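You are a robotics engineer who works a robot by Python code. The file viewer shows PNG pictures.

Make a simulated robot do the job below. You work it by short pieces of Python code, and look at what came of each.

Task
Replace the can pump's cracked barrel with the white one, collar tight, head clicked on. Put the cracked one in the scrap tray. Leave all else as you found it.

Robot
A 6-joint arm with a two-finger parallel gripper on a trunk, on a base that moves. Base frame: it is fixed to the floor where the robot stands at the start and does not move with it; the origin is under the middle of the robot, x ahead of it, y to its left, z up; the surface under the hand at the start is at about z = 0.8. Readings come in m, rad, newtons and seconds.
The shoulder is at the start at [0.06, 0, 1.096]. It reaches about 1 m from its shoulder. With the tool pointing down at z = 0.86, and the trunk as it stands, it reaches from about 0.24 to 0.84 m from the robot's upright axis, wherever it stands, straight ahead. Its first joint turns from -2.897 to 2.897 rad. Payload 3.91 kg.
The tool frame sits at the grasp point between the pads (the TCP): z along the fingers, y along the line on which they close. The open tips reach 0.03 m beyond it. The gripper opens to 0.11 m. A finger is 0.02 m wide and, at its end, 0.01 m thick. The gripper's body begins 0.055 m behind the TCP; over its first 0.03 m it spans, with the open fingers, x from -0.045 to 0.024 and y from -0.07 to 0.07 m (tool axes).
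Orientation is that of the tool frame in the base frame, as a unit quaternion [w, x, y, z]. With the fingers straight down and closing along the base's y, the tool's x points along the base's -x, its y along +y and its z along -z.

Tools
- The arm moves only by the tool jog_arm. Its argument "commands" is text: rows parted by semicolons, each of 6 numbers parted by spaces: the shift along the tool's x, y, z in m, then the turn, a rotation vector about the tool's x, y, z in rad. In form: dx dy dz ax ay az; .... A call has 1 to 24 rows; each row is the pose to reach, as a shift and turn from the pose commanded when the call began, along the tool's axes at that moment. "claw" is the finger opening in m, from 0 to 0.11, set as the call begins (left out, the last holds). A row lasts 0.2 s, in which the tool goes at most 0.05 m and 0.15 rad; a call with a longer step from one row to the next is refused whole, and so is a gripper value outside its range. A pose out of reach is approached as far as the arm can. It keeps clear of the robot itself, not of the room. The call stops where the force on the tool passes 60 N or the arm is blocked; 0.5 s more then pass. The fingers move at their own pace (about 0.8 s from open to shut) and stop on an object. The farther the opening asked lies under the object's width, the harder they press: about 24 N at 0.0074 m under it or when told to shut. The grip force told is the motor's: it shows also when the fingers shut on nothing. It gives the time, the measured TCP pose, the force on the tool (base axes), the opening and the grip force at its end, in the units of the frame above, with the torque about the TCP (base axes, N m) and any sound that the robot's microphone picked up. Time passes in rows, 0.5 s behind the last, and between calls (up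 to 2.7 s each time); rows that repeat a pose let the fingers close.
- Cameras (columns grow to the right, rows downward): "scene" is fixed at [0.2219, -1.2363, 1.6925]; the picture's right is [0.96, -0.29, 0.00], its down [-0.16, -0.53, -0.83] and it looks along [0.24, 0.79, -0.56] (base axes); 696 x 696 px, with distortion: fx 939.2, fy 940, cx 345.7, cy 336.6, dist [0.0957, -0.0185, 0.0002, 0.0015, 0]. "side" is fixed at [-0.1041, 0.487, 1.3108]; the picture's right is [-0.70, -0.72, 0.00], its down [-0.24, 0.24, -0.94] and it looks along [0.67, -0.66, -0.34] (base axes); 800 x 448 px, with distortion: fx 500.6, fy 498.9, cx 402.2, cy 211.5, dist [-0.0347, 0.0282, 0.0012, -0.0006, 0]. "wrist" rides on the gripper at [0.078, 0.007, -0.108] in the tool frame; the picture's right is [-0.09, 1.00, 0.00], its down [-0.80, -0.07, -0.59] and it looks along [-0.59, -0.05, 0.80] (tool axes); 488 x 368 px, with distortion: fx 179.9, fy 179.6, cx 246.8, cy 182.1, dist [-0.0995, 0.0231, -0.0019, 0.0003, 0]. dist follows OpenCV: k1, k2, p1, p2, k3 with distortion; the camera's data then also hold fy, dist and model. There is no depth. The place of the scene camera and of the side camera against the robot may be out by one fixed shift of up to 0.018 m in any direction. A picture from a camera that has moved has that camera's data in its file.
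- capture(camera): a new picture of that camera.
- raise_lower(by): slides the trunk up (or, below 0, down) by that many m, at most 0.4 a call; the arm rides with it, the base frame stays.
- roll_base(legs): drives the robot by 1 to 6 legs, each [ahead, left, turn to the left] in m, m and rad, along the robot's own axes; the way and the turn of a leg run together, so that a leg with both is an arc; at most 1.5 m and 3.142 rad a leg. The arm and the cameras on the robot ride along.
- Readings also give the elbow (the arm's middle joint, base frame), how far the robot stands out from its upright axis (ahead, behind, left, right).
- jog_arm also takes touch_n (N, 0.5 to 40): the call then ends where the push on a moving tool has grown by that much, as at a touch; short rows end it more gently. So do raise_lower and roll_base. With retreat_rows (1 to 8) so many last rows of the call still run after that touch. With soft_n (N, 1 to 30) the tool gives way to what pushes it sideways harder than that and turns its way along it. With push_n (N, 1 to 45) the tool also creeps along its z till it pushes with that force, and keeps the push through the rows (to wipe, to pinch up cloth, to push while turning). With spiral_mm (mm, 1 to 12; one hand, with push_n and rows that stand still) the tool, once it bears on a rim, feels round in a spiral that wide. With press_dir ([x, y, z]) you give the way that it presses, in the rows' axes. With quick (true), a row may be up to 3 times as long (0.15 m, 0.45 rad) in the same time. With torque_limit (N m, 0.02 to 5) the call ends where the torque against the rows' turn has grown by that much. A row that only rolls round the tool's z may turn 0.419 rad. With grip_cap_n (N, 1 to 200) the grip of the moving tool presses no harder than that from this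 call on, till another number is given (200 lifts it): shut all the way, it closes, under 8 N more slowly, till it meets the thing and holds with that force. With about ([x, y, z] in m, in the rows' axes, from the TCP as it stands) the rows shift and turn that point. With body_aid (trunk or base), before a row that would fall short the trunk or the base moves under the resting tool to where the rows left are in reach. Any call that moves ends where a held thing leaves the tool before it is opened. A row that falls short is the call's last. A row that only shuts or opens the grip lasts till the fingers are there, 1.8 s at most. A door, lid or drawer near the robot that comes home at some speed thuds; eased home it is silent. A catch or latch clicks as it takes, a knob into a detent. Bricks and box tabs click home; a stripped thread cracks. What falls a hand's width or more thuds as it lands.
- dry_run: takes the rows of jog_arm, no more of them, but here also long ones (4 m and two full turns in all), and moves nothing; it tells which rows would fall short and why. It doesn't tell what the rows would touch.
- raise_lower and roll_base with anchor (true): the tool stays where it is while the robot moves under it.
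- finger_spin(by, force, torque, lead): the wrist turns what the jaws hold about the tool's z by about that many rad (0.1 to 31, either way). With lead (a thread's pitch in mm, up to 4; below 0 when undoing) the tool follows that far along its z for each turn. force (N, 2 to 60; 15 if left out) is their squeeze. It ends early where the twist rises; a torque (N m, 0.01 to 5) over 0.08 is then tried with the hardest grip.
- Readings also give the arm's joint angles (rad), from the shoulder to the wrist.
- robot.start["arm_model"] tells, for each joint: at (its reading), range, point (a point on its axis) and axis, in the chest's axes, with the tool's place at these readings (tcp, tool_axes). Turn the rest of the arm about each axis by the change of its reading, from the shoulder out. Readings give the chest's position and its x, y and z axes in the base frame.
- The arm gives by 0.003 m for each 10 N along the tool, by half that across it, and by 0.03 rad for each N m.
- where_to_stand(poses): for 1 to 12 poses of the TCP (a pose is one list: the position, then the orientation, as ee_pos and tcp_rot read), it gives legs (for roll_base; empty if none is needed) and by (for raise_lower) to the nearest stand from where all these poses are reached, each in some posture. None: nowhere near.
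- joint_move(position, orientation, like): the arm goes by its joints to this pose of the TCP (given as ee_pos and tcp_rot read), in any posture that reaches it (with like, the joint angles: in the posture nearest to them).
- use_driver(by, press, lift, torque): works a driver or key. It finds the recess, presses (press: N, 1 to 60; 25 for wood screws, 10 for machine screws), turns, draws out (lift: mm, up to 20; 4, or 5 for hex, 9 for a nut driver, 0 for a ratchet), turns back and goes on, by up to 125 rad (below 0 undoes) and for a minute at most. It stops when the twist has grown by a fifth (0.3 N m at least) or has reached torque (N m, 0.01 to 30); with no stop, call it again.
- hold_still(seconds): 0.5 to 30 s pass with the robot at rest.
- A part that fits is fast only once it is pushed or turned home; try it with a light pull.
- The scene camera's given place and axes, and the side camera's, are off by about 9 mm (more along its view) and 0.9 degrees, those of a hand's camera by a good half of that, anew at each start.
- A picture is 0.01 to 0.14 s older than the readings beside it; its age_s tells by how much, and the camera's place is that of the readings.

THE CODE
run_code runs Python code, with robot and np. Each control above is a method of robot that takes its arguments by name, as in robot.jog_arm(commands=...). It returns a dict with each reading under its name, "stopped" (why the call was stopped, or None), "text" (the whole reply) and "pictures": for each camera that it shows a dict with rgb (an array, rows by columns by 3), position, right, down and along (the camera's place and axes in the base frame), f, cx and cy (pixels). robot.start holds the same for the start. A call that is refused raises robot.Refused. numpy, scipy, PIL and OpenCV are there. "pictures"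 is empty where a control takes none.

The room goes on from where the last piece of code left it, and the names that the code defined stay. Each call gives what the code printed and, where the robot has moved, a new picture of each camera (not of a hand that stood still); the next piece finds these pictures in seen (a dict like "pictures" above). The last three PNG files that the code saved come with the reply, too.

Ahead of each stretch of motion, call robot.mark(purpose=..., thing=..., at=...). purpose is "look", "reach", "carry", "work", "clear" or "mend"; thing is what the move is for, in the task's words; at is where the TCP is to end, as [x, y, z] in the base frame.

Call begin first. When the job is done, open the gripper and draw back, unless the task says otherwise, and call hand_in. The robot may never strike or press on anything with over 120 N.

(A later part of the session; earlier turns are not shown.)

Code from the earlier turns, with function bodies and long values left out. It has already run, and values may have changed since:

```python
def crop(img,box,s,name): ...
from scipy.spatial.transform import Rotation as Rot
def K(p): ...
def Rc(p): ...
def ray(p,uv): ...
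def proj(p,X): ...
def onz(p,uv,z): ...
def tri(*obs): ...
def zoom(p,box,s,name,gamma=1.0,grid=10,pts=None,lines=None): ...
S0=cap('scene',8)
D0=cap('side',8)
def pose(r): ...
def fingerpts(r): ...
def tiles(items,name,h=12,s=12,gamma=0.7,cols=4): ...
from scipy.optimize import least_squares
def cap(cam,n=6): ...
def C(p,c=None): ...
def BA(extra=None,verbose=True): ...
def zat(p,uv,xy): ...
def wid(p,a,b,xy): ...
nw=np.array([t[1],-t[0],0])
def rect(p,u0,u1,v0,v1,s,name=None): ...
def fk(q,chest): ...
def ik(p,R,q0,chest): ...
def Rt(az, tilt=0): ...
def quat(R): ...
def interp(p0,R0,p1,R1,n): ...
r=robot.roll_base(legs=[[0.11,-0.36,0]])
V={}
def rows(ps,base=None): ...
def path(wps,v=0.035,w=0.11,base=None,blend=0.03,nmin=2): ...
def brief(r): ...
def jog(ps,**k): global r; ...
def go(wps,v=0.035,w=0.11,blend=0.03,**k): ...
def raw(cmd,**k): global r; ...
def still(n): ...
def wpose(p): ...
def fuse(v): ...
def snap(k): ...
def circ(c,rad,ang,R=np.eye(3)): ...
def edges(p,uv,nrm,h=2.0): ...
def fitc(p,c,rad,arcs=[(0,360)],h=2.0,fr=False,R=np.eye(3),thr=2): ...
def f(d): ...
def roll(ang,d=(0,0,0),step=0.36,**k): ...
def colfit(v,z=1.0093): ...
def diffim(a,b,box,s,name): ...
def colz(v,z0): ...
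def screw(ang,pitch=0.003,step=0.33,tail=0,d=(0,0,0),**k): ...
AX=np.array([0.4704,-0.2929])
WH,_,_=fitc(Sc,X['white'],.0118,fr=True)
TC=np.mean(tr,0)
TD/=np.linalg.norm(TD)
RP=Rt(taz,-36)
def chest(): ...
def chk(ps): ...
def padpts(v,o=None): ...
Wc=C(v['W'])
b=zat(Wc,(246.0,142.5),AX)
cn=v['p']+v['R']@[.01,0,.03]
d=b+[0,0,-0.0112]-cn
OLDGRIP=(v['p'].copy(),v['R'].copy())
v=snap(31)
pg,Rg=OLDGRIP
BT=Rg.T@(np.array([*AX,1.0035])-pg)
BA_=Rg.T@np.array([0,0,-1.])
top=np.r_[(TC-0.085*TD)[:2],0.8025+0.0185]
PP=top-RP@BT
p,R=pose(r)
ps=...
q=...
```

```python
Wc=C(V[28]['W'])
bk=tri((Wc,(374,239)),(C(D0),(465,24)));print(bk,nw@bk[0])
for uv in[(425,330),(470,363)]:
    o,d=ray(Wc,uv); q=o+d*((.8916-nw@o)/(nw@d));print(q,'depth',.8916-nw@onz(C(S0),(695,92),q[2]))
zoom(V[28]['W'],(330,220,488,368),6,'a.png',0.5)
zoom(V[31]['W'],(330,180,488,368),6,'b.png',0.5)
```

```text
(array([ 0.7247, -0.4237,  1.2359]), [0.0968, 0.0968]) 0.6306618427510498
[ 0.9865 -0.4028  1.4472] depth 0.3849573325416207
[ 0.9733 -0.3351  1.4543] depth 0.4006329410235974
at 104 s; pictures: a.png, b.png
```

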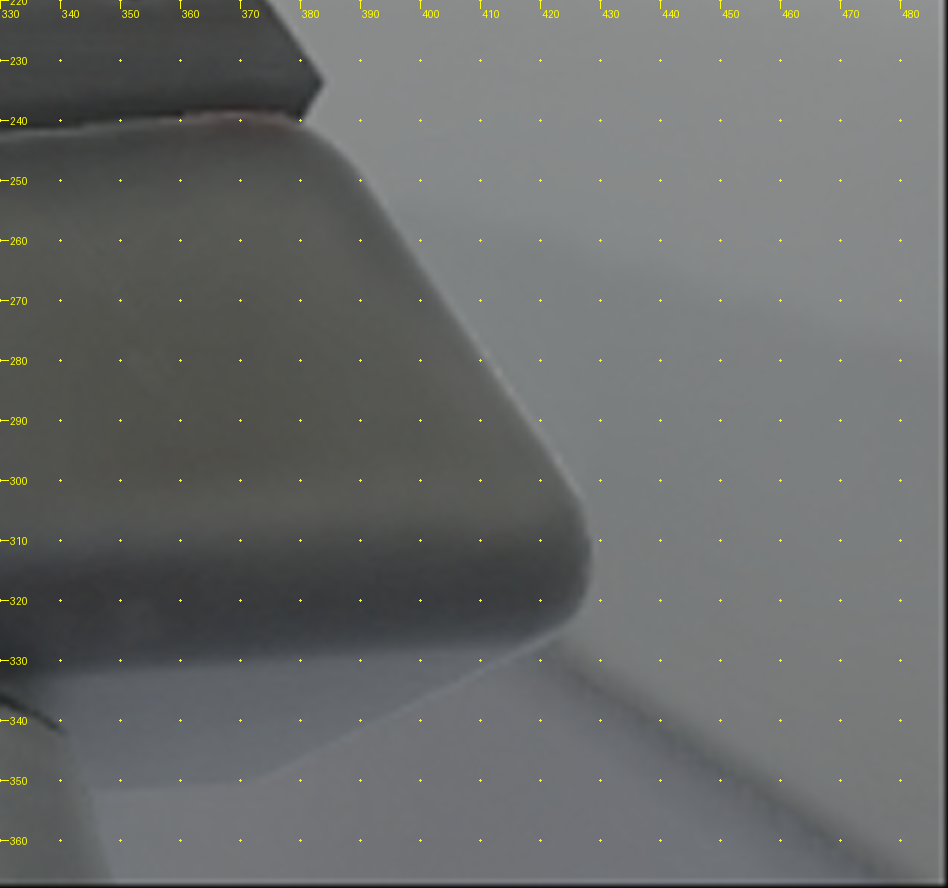

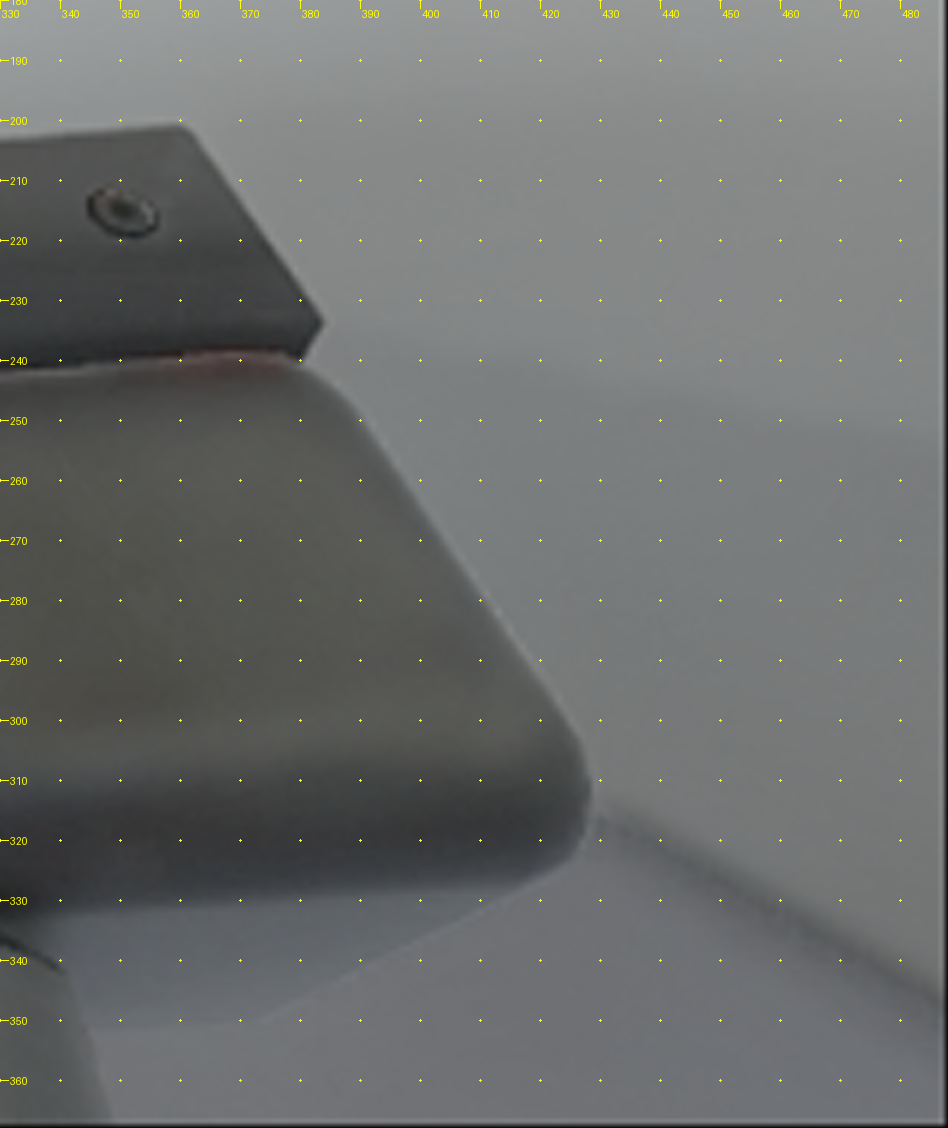

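```python
jog(ps)
v=snap(32)
ax=np.array([v['p']+v['R']@(BT+s*BA_) for s in np.linspace(0,.188,12)])
zoom(v['S'],(480,340,696,545),5,'a.png',0.7,pts=proj(C(v['S']),ax))
zoom(v['W'],(150,0,340,220),5,'b.png',0.7,pts=proj(C(v['W']),ax))
zoom(v['D'],(350,150,450,250),8,'c.png',0.7,pts=proj(C(v['D']),ax))
```

```text
t 110.0 p [ 0.8486 -0.4743  0.865 ] zaxis [-0.1178  0.5689 -0.8139] az 101.4 F [-0.4, 0.1, -0.5] M [-0.04, 0.0, -0.03] open 0.0287 23.8 stop None
   > joints allow a turn about the tool's z of: [1.92, -4.014]
fused [ 0.8483 -0.4749  0.8648] [-0.0005 -0.0012 -0.0005]
at 110 s; pictures: scene, wrist, side, a.png, b.png, c.png
```

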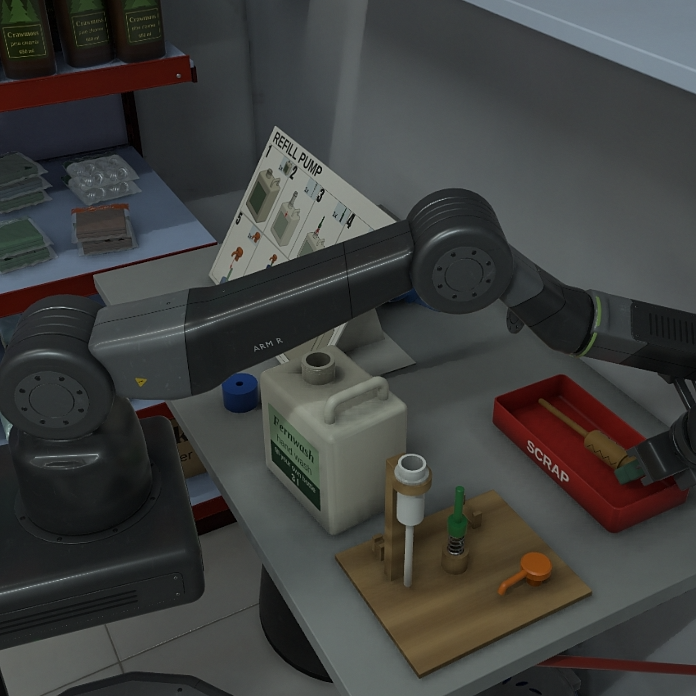

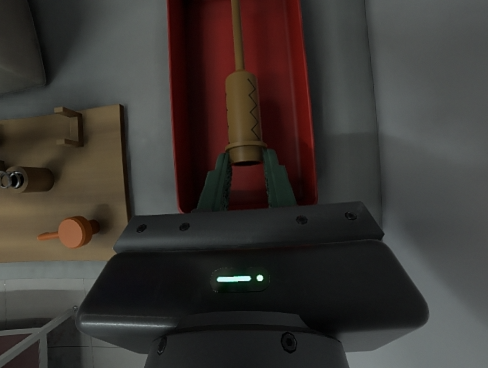

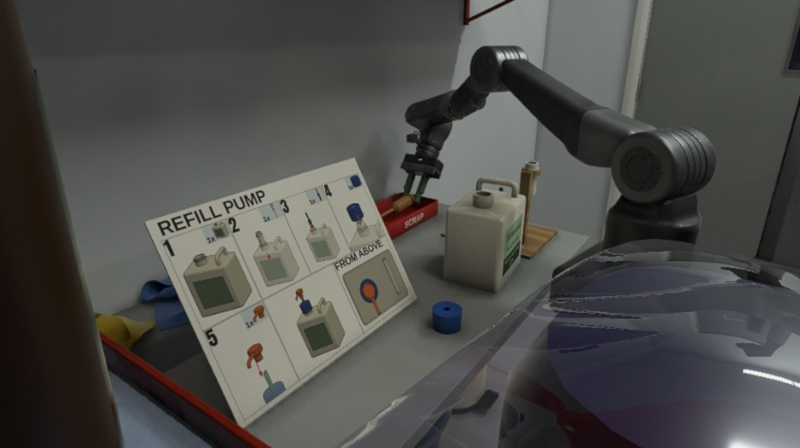

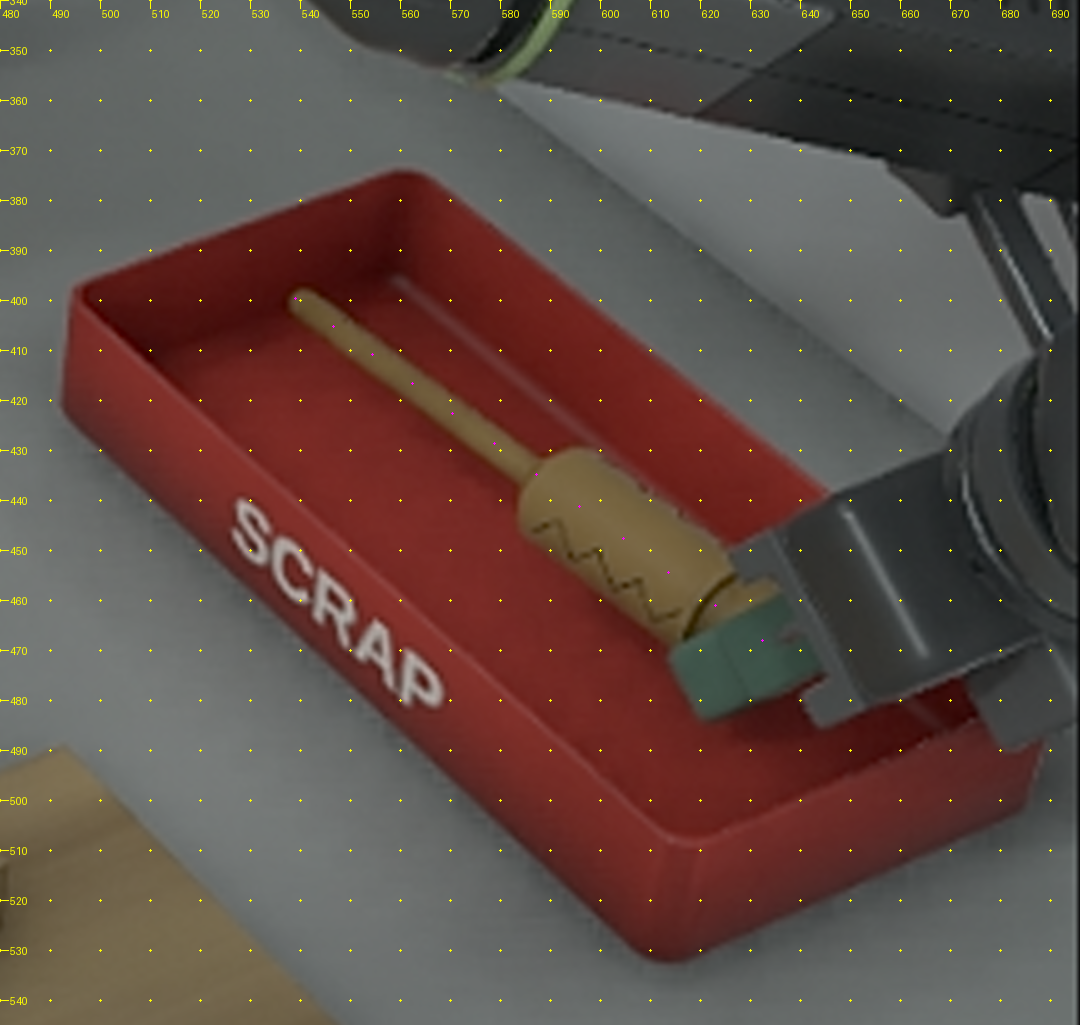

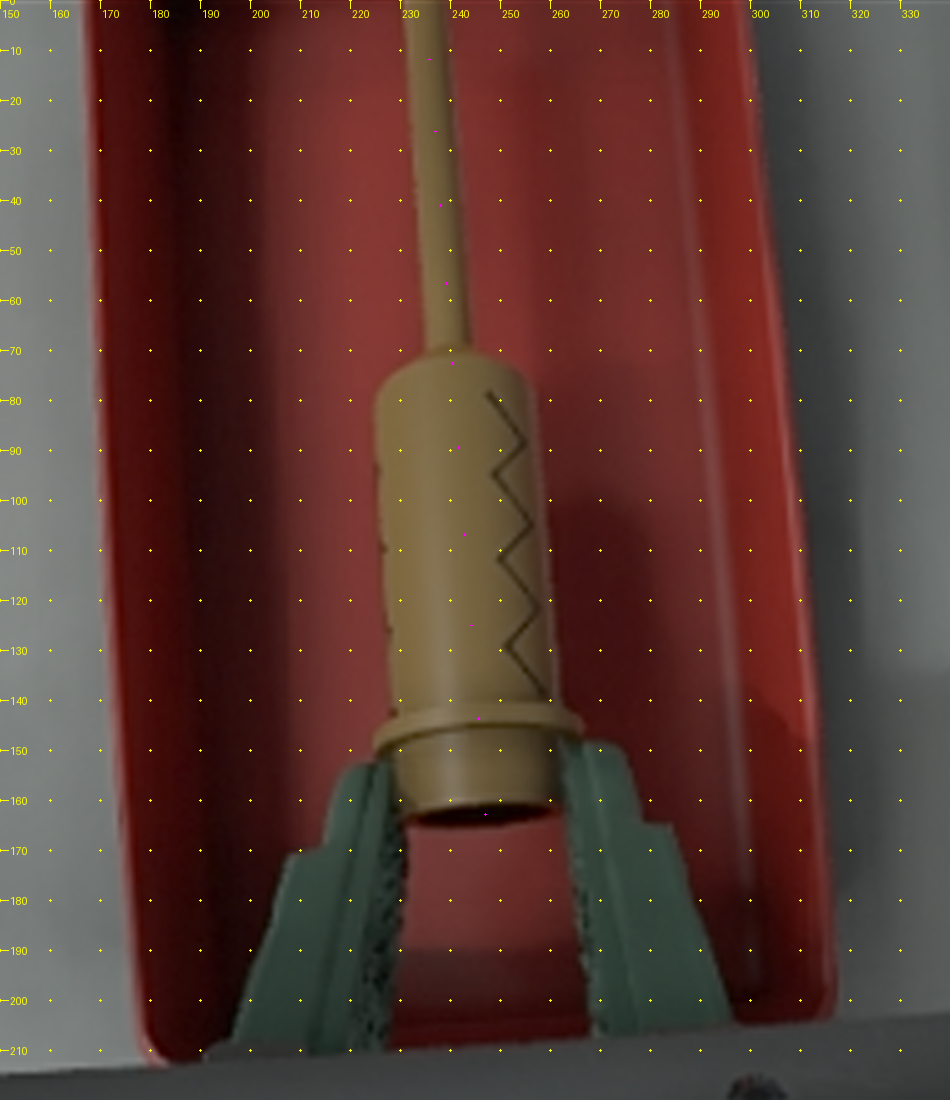

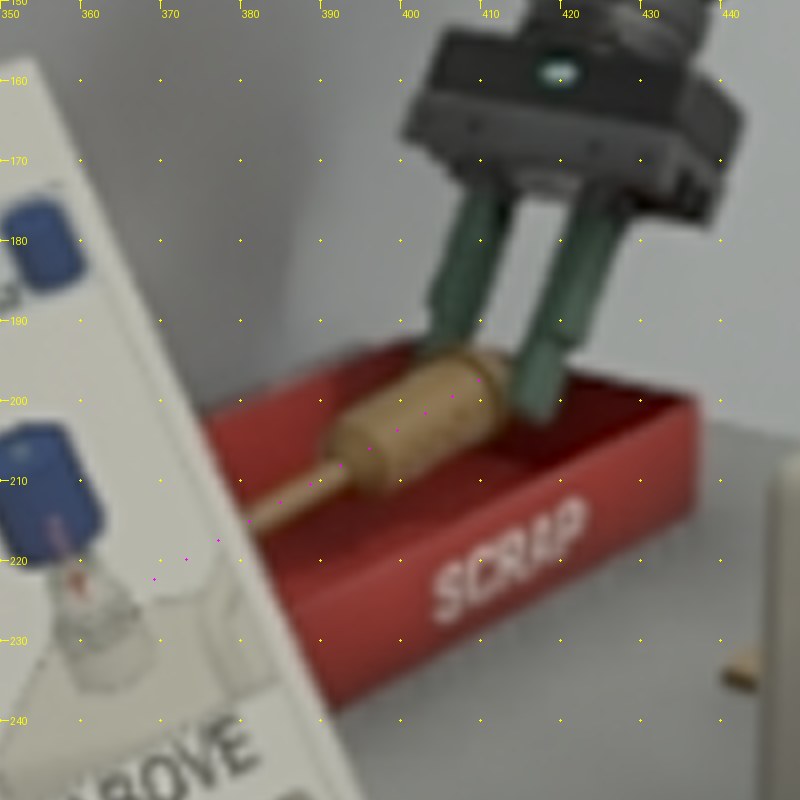

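```python
p,R=pose(r)
go([(p+[0,0,-0.033],None)],v=0.005,touch_n=2.5)
v=snap(33)
zoom(v['S'],(480,340,696,545),4,'a.png',0.7)
```

```text
t 112.1 p [ 0.8467 -0.4757  0.841 ] zaxis [-0.1192  0.5699 -0.813 ] az 101.3 F [-0.2, 0.6, -0.4] M [-0.01, -0.02, 0.02] open 0.0283 24.3 stop stopped in row 8: the force on the tool changed by as much as was asked; the commanded pose now lies on the row's line, as far along as the tool got
   > joints allow a turn about the tool's z of: [1.92, -4.014]
   > stopped in row 8: the force on the tool changed by as much as was asked; the commanded pose now lies on the row's line, as far along as the tool got
fused [ 0.8463 -0.4768  0.8412] [-0.0007 -0.0023  0.0003]
at 112 s; pictures: scene, wrist, side, a.png
```

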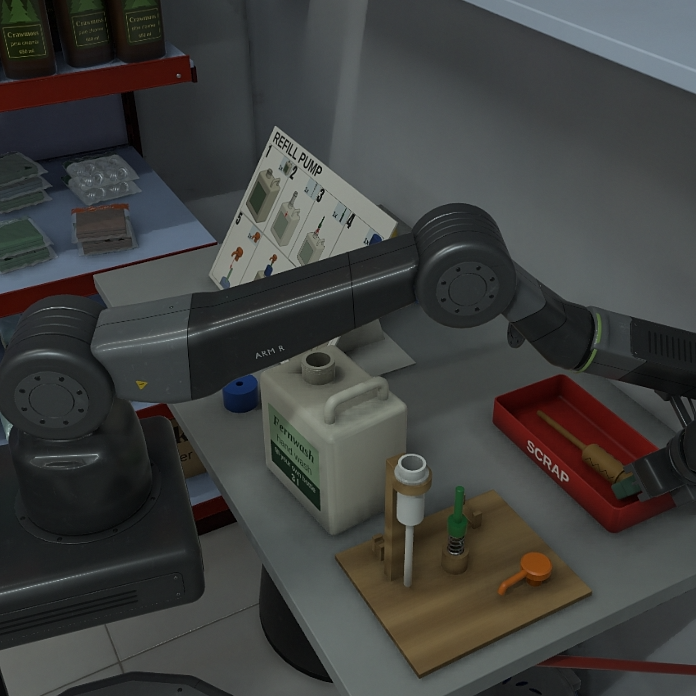

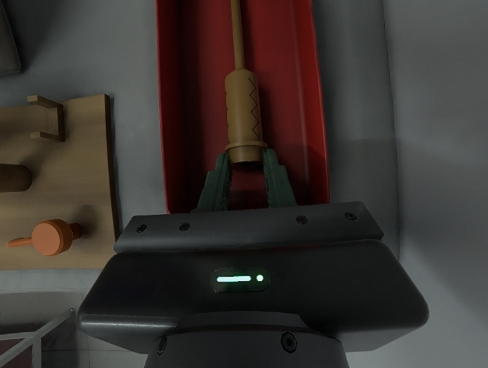

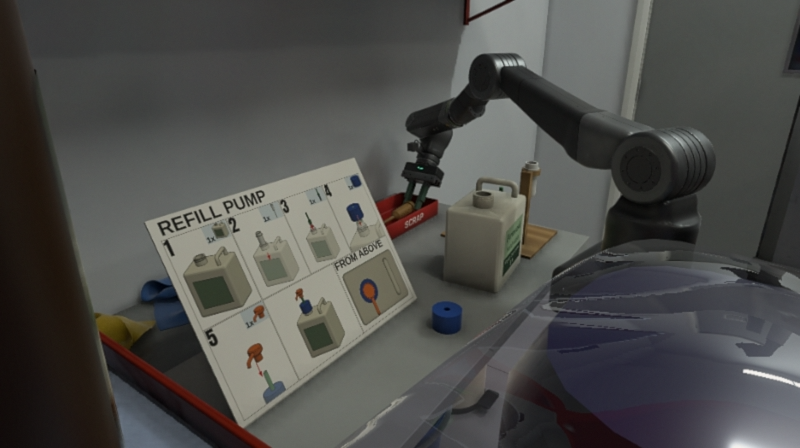

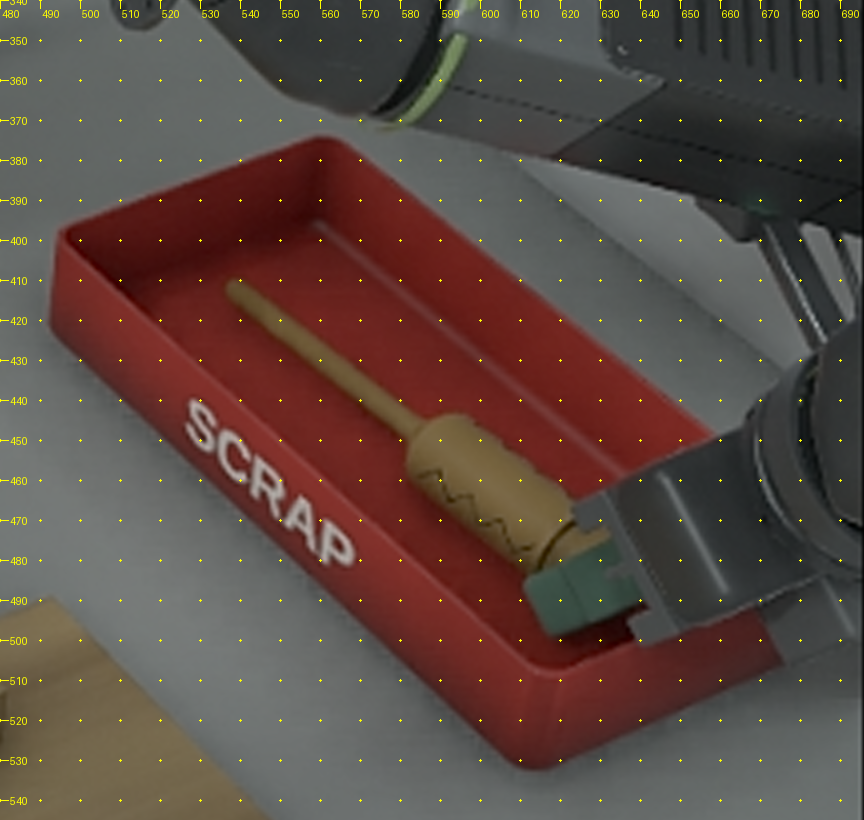

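```python
NECK,un,_=fitc(C(V[33]['S']),[*AX,.988],.0158,fr=True)
p,R=pose(r)
robot.mark(purpose='clear',thing='cracked barrel',at=list(p))
raw(still(1),claw=0.052)
robot.mark(purpose='reach',thing='white barrel',at=[WH[0],WH[1],1.022])
p,R=pose(r)
go([(p+[0,0,.1],None),([.62,-.515,1.075],Rt(150,-5)),([WH[0],WH[1],1.085],Rt(160)),([WH[0],WH[1],1.045],None)],v=0.04,w=0.12,blend=0.04)
v=snap(34)
cw,uw,e=fitc(C(v['W']),WH,.0118,fr=True,h=3)
cs,us,_=fitc(C(V[33]['S']),WH,.0118,fr=True)
print(tri((C(v['W']),uw),(C(v['S']),us)),cw-v['p'])
zoom(v['W'],(205,110,290,195),9,'a.png',0.9,pts=e)
zoom(v['S'],(370,400,470,500),9,'b.png',0.7,pts=proj(C(v['S']),fingerpts(r)))
```

```text
fit [ 0.4712 -0.2925  0.988 ] d 0.0315 px [317.71 359.06] n 72 rms 0.10
t 112.8 p [ 0.8465 -0.4751  0.8414] zaxis [-0.1191  0.5725 -0.8112] az 101.3 F [-0.3, 0.5, 0.0] M [-0.01, 0.0, -0.01] open 0.0524 0.0 stop None
   > mean force: [0.35, -0.2, -0.18]
   > joints allow a turn about the tool's z of: [1.92, -4.014]
t 116.4 p [ 0.5111 -0.5306  1.0415] zaxis [ 0.0056 -0.003  -1.    ] az 160.3 F [-0.5, -0.3, -0.2] M [-0.01, -0.01, 0.0] open 0.0524 0.1 stop None
   > joints allow a turn about the tool's z of: [2.793, -2.967]
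fused [ 0.5115 -0.5306  1.0416] [0.0007 0.     0.0003]
  fit [ 0.5107 -0.5296  1.003 ] d 0.0235 px [247.34 154.56] n 72 rms 0.09
  fit [ 0.5106 -0.5288  1.003 ] d 0.0237 px [411.61 462.58] n 72 rms 0.10
(array([ 0.5103, -0.5295,  1.0037]), [0.0, 0.0]) [-0.0008  0.0009 -0.0386]
at 116 s; pictures: scene, wrist, side, a.png, b.png
```

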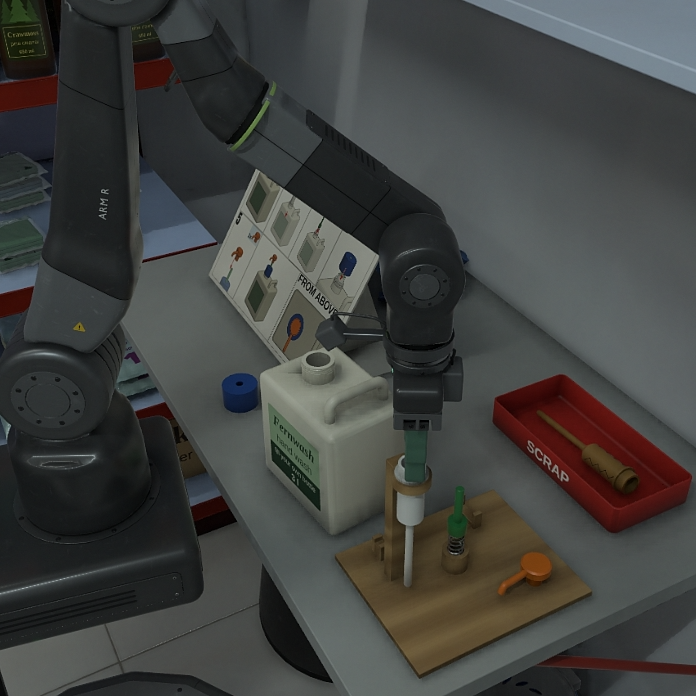

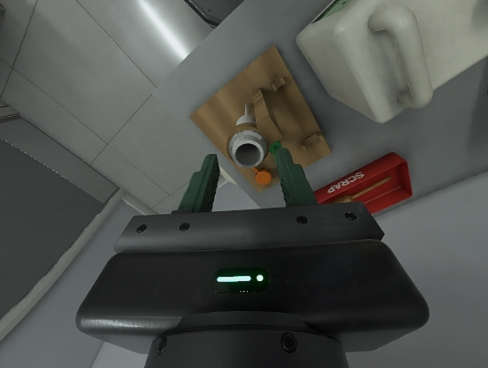

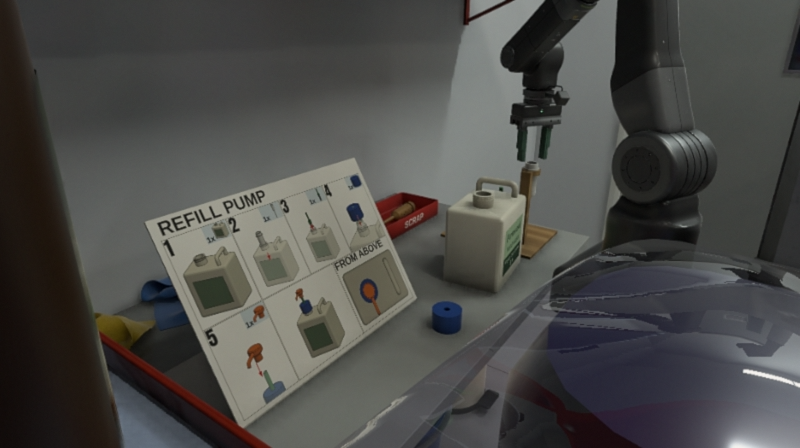

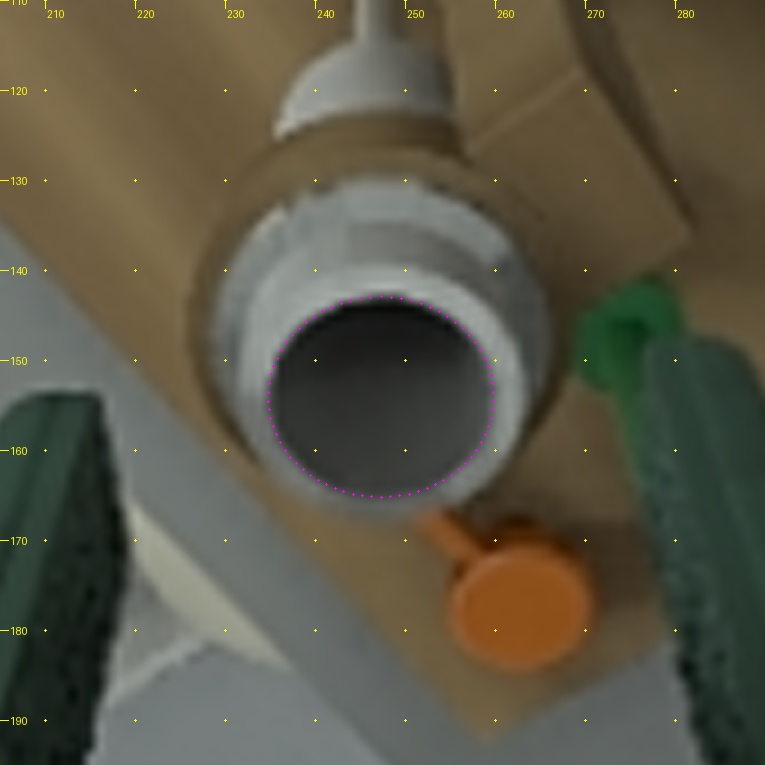

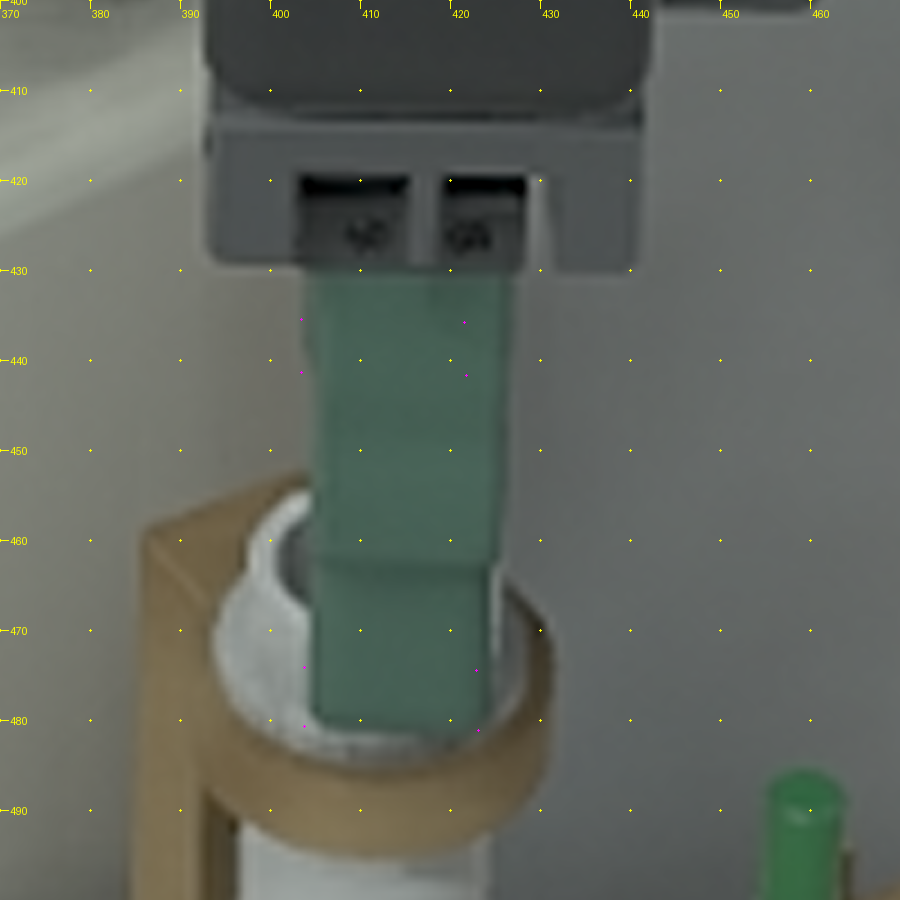

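```python
p,R=pose(r)
Rm=Rot.from_matrix([R,Rt(160),Rt(160)]).mean().as_matrix()
go([(p+[-0.0015,0.001,-0.0185],Rm)],v=0.008,claw=0.044)
raw(still(1),claw=0.0)
v=snap(35); WG=(v['p'].copy(),v['R'].copy())
assert 0.026<r['opening']<0.032
robot.mark(purpose='carry',thing='white barrel',at=[NECK[0],NECK[1],1.023])
p,R=pose(r)
go([(p+[0,0,.07],None)],v=0.01,touch_n=4)
v=snap(36)
zoom(V[35]['W'],(205,90,290,195),7,'a.png',0.9)
zoom(v['W'],(205,90,290,195),7,'b.png',0.9)
zoom(v['S'],(370,370,470,570),5,'c.png',0.7)
```

```text
t 117.5 p [ 0.5081 -0.5276  1.0242] zaxis [ 0.0036 -0.0027 -1.    ] az 159.9 F [0.6, -0.5, 0.2] M [0.0, 0.0, -0.02] open 0.0442 0.2 stop None
   > joints allow a turn about the tool's z of: [2.793, -2.967]
t 119.3 p [ 0.509  -0.5286  1.0246] zaxis [ 0.002  -0.0003 -1.    ] az 159.9 F [-0.2, -0.1, 1.7] M [-0.01, 0.01, -0.01] open 0.0289 23.8 stop None
   > mean force: [-0.04, -0.19, 0.48]
   > joints allow a turn about the tool's z of: [2.793, -2.967]
fused [ 0.5094 -0.5289  1.0245] [ 0.0007 -0.0006 -0.0002]
t 122.5 p [ 0.5081 -0.5279  1.0934] zaxis [ 0.0016 -0.0023 -1.    ] az 159.9 F [0.4, 0.2, -0.2] M [0.0, -0.02, 0.0] open 0.0289 24.1 stop None
   > joints allow a turn about the tool's z of: [2.793, -2.967]
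fused [ 0.5082 -0.5282  1.0931] [ 0.0002 -0.0006 -0.0006]
at 123 s; pictures: scene, wrist, side, a.png, b.png, c.png
```

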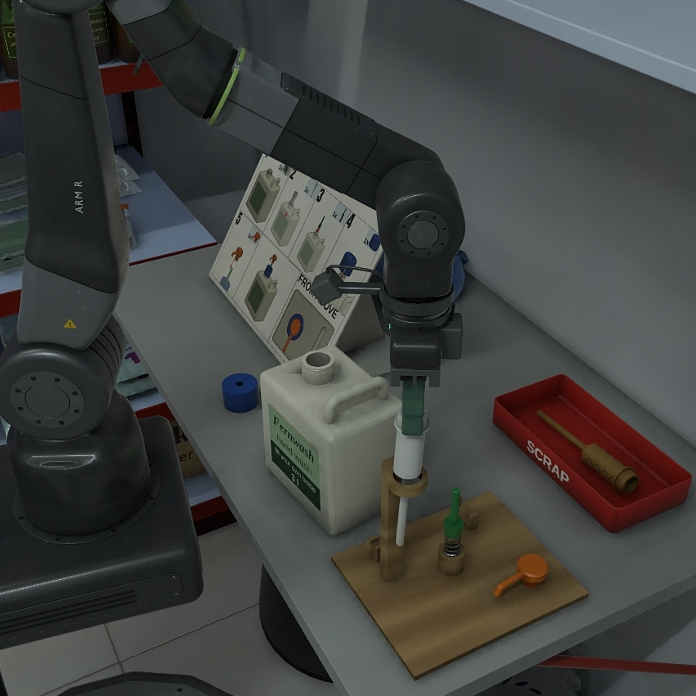

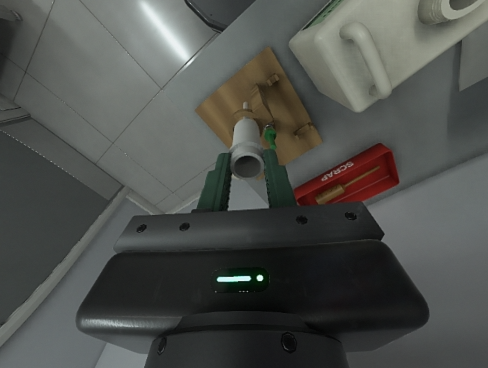

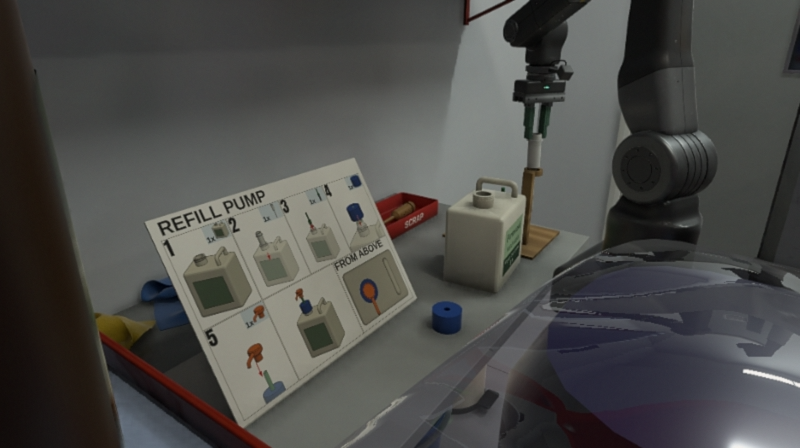

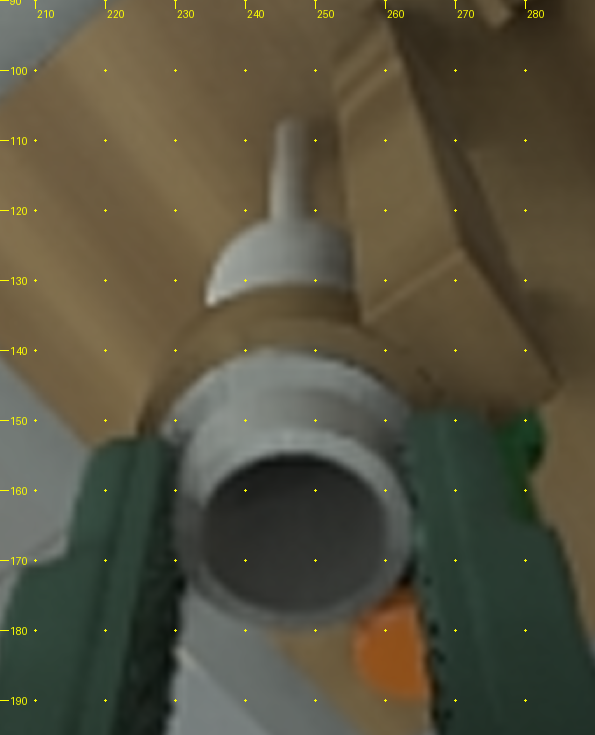

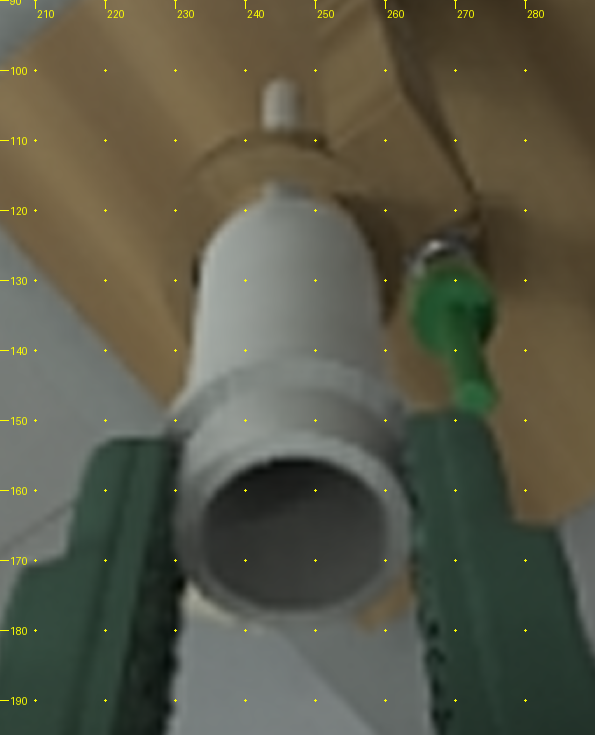

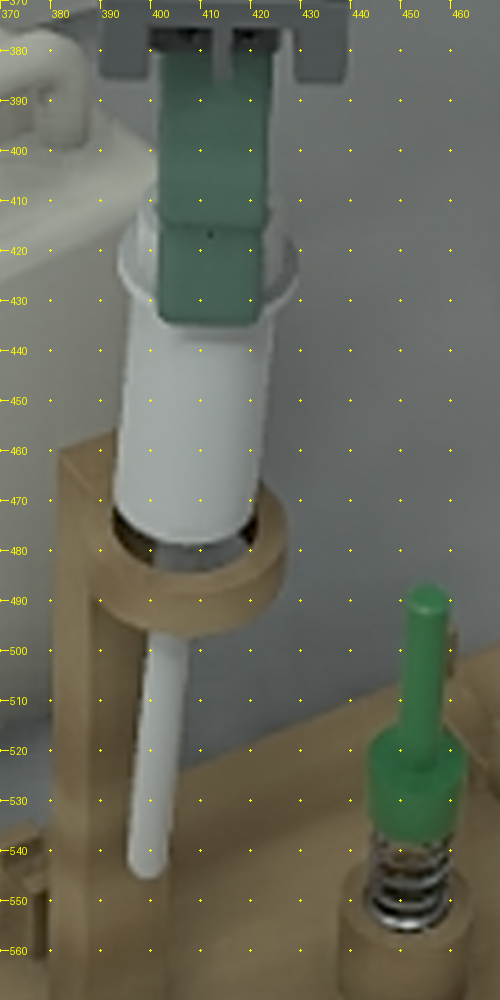

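```python
def cylfit(cams,top,axis,segs,h=2.5,show=None):
    # fit axis of a stepped cylinder to silhouette edges; segs: (cam index, s0, s1, radius)
    top=np.array(top,float);axis=np.array(axis,float)
    def sil(top,axis):
        out=[]
        for ci,s0,s1,rad in segs:
            p=cams[ci]; c=top+np.outer(np.linspace(s0,s1,10),axis/np.linalg.norm(axis))
            n=np.cross(axis,c-p['position']);n/=np.linalg.norm(n,axis=1)[:,None]
            out.append((proj(p,c+rad*n),proj(p,c-rad*n)))
        return out
    for it in range(3):
        S_=sil(top,axis);E=[]
        for (ci,*_),(a,b) in zip(segs,S_):
            n=(a-b)/np.linalg.norm(a-b,axis=1)[:,None]; ea,wa=edges(cams[ci],a,n,h if it==0 else 1.3);eb,wb=edges(cams[ci],b,n,h if it==0 else 1.3)
            E.append(((ea+eb)/2,n,(wa>3)&(wb>3)))
        f=lambda x:np.concatenate([(((a+b)/2-e)*n).sum(1)[m] for (a,b),(e,n,m) in zip(sil(top+[x[0],x[1],0],axis+[x[2],x[3],0]),E)]+[x[:2]*20,x[2:]*2])
        s=least_squares(f,np.zeros(4),loss='cauchy',f_scale=.3,x_scale=.001); top=top+[*s.x[:2],0];axis=axis+[*s.x[2:],0];axis/=np.linalg.norm(axis)
    print('cyl top',top,'axis',axis,'n',[int(m.sum()) for _,_,m in E],'res %.2f'%np.median(np.abs(s.fun)))
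    return top,axis,sil(top,axis)
v=V[36];Sc=C(v['S']);Wc=C(v['W']);Dc=C(v['D'])
tip=tri((Sc,(399.5,542.5)),(Wc,(245.2,103.5)));print(tip)
t0=v['p']+[0,0,-.021];a0=tip[0]-t0;a0/=np.linalg.norm(a0);print(a0)
top,axis,sl=cylfit([Sc,Wc,Dc],t0,a0,[(0,.035,.07,.0145),(0,.135,.18,.0042),(1,.035,.06,.0145),(1,.17,.182,.0042),(2,.03,.07,.0145)])
RING,_,e=fitc(Sc,[.5055,-.529,.988],.0158,[(175,330)],fr=True)
zoom(v['S'],(370,400,440,560),7,'a.png',0.7,pts=np.vstack([e,*sl[0],*sl[1]]))
zoom(v['D'],(505,100,565,240),8,'b.png',0.7,pts=np.vstack(sl[4]))
diffim(V[35]['S'],V[34]['S'],(320,420,620,690),3,'c.png')
```

```text
(array([ 0.4991, -0.528 ,  0.8846]), [0.0006, 0.0006])
[-0.0486  0.001  -0.9988]
cyl top [ 0.5095 -0.5294  1.0721] axis [-0.058   0.0014 -0.9983] n [10, 10, 3, 10, 10] res 0.08
  fit [ 0.5052 -0.5298  0.988 ] d 0.0311 px [406.87 474.66] n 31 rms 0.10
at 123 s; pictures: a.png, b.png, c.png
```

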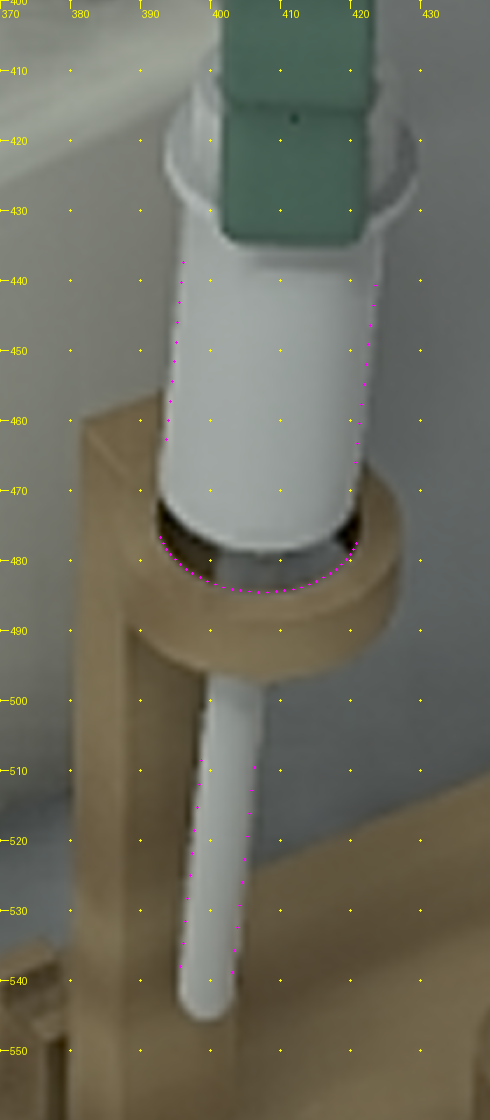

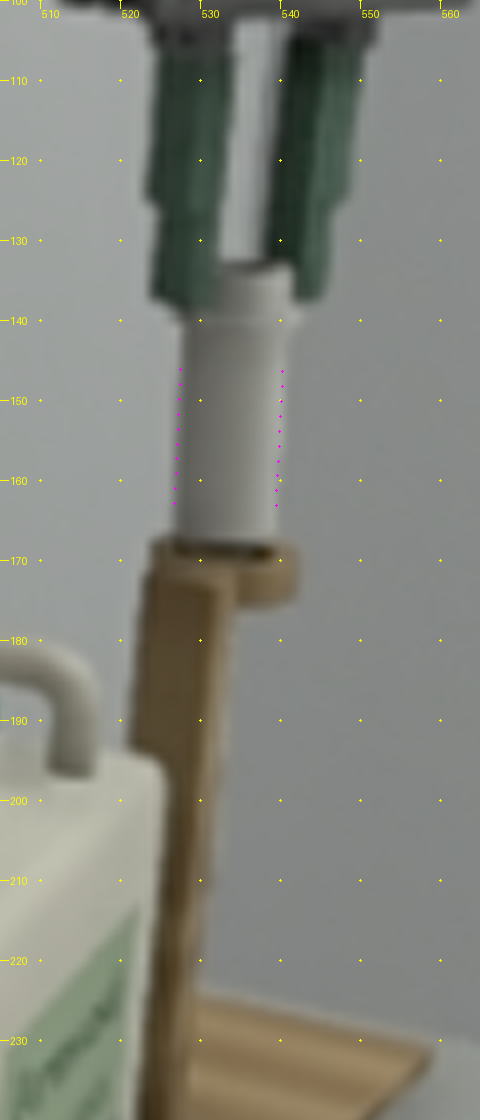

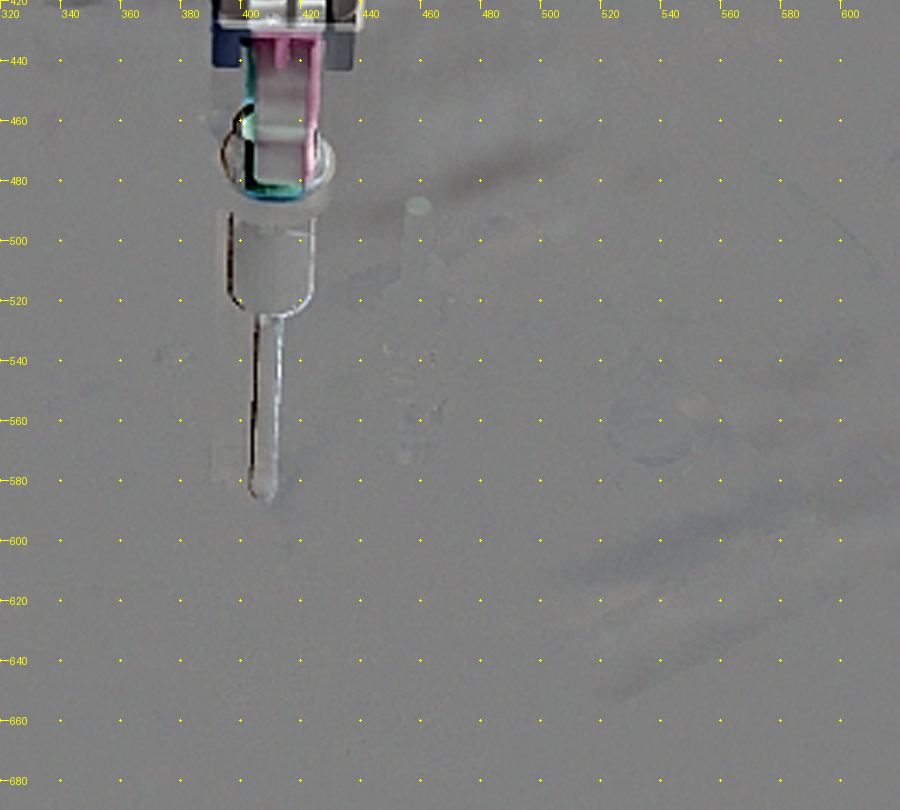

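```python
def plumb(v,top,axis):
    rv=np.cross(axis,[0,0,-1.]); Q=Rot.from_rotvec(rv).as_matrix()
    p,R=pose(v['r']); return Q@R, Q@(p-top)   # new orientation, TCP minus barrel top
Rn,off=plumb(V[36],top,axis);print(off)
ps=path([(np.r_[RING[:2],1.12]+off,Rn),(np.r_[RING[:2],1.212]+off,None),(np.r_[NECK[:2],1.212]+off,None),(np.r_[NECK[:2],1.188]+off,None)],v=0.028,w=0.03,blend=0.018)
jog(ps)
v=snap(37);Sc=C(v['S']);Wc=C(v['W']);Dc=C(v['D'])
top,axis,sl=cylfit([Sc,Wc,Dc],v['p']-off,[0,0,-1],[(0,.035,.07,.0145),(0,.10,.18,.0042),(1,.035,.06,.0145),(1,.15,.182,.0042),(2,.03,.07,.0145),(2,.09,.17,.0042)])
zoom(v['S'],(275,195,355,385),6,'a.png',0.7,pts=np.vstack([*sl[0],*sl[1]]))
zoom(v['D'],(460,85,520,215),8,'b.png',0.7,pts=np.vstack([*sl[4],*sl[5]]))
zoom(v['W'],(205,80,290,195),7,'c.png',0.9)
```

```text
[-0.0027  0.0016  0.0212]
t 126.7 p [ 0.4693 -0.2907  1.2117] zaxis [ 0.0585 -0.0023 -0.9983] az 159.7 F [-0.9, -0.5, 0.2] M [0.02, 0.0, 0.0] open 0.0289 23.7 stop None
   > joints allow a turn about the tool's z of: [2.094, -3.84]
fused [ 0.4696 -0.2911  1.211 ] [ 0.0007 -0.0009 -0.0014]
cyl top [ 0.4728 -0.2906  1.1898] axis [-0.008   0.0017 -1.    ] n [10, 9, 0, 9, 10, 9] res 0.14
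at 127 s; pictures: scene, wrist, side, a.png, b.png, c.png
```

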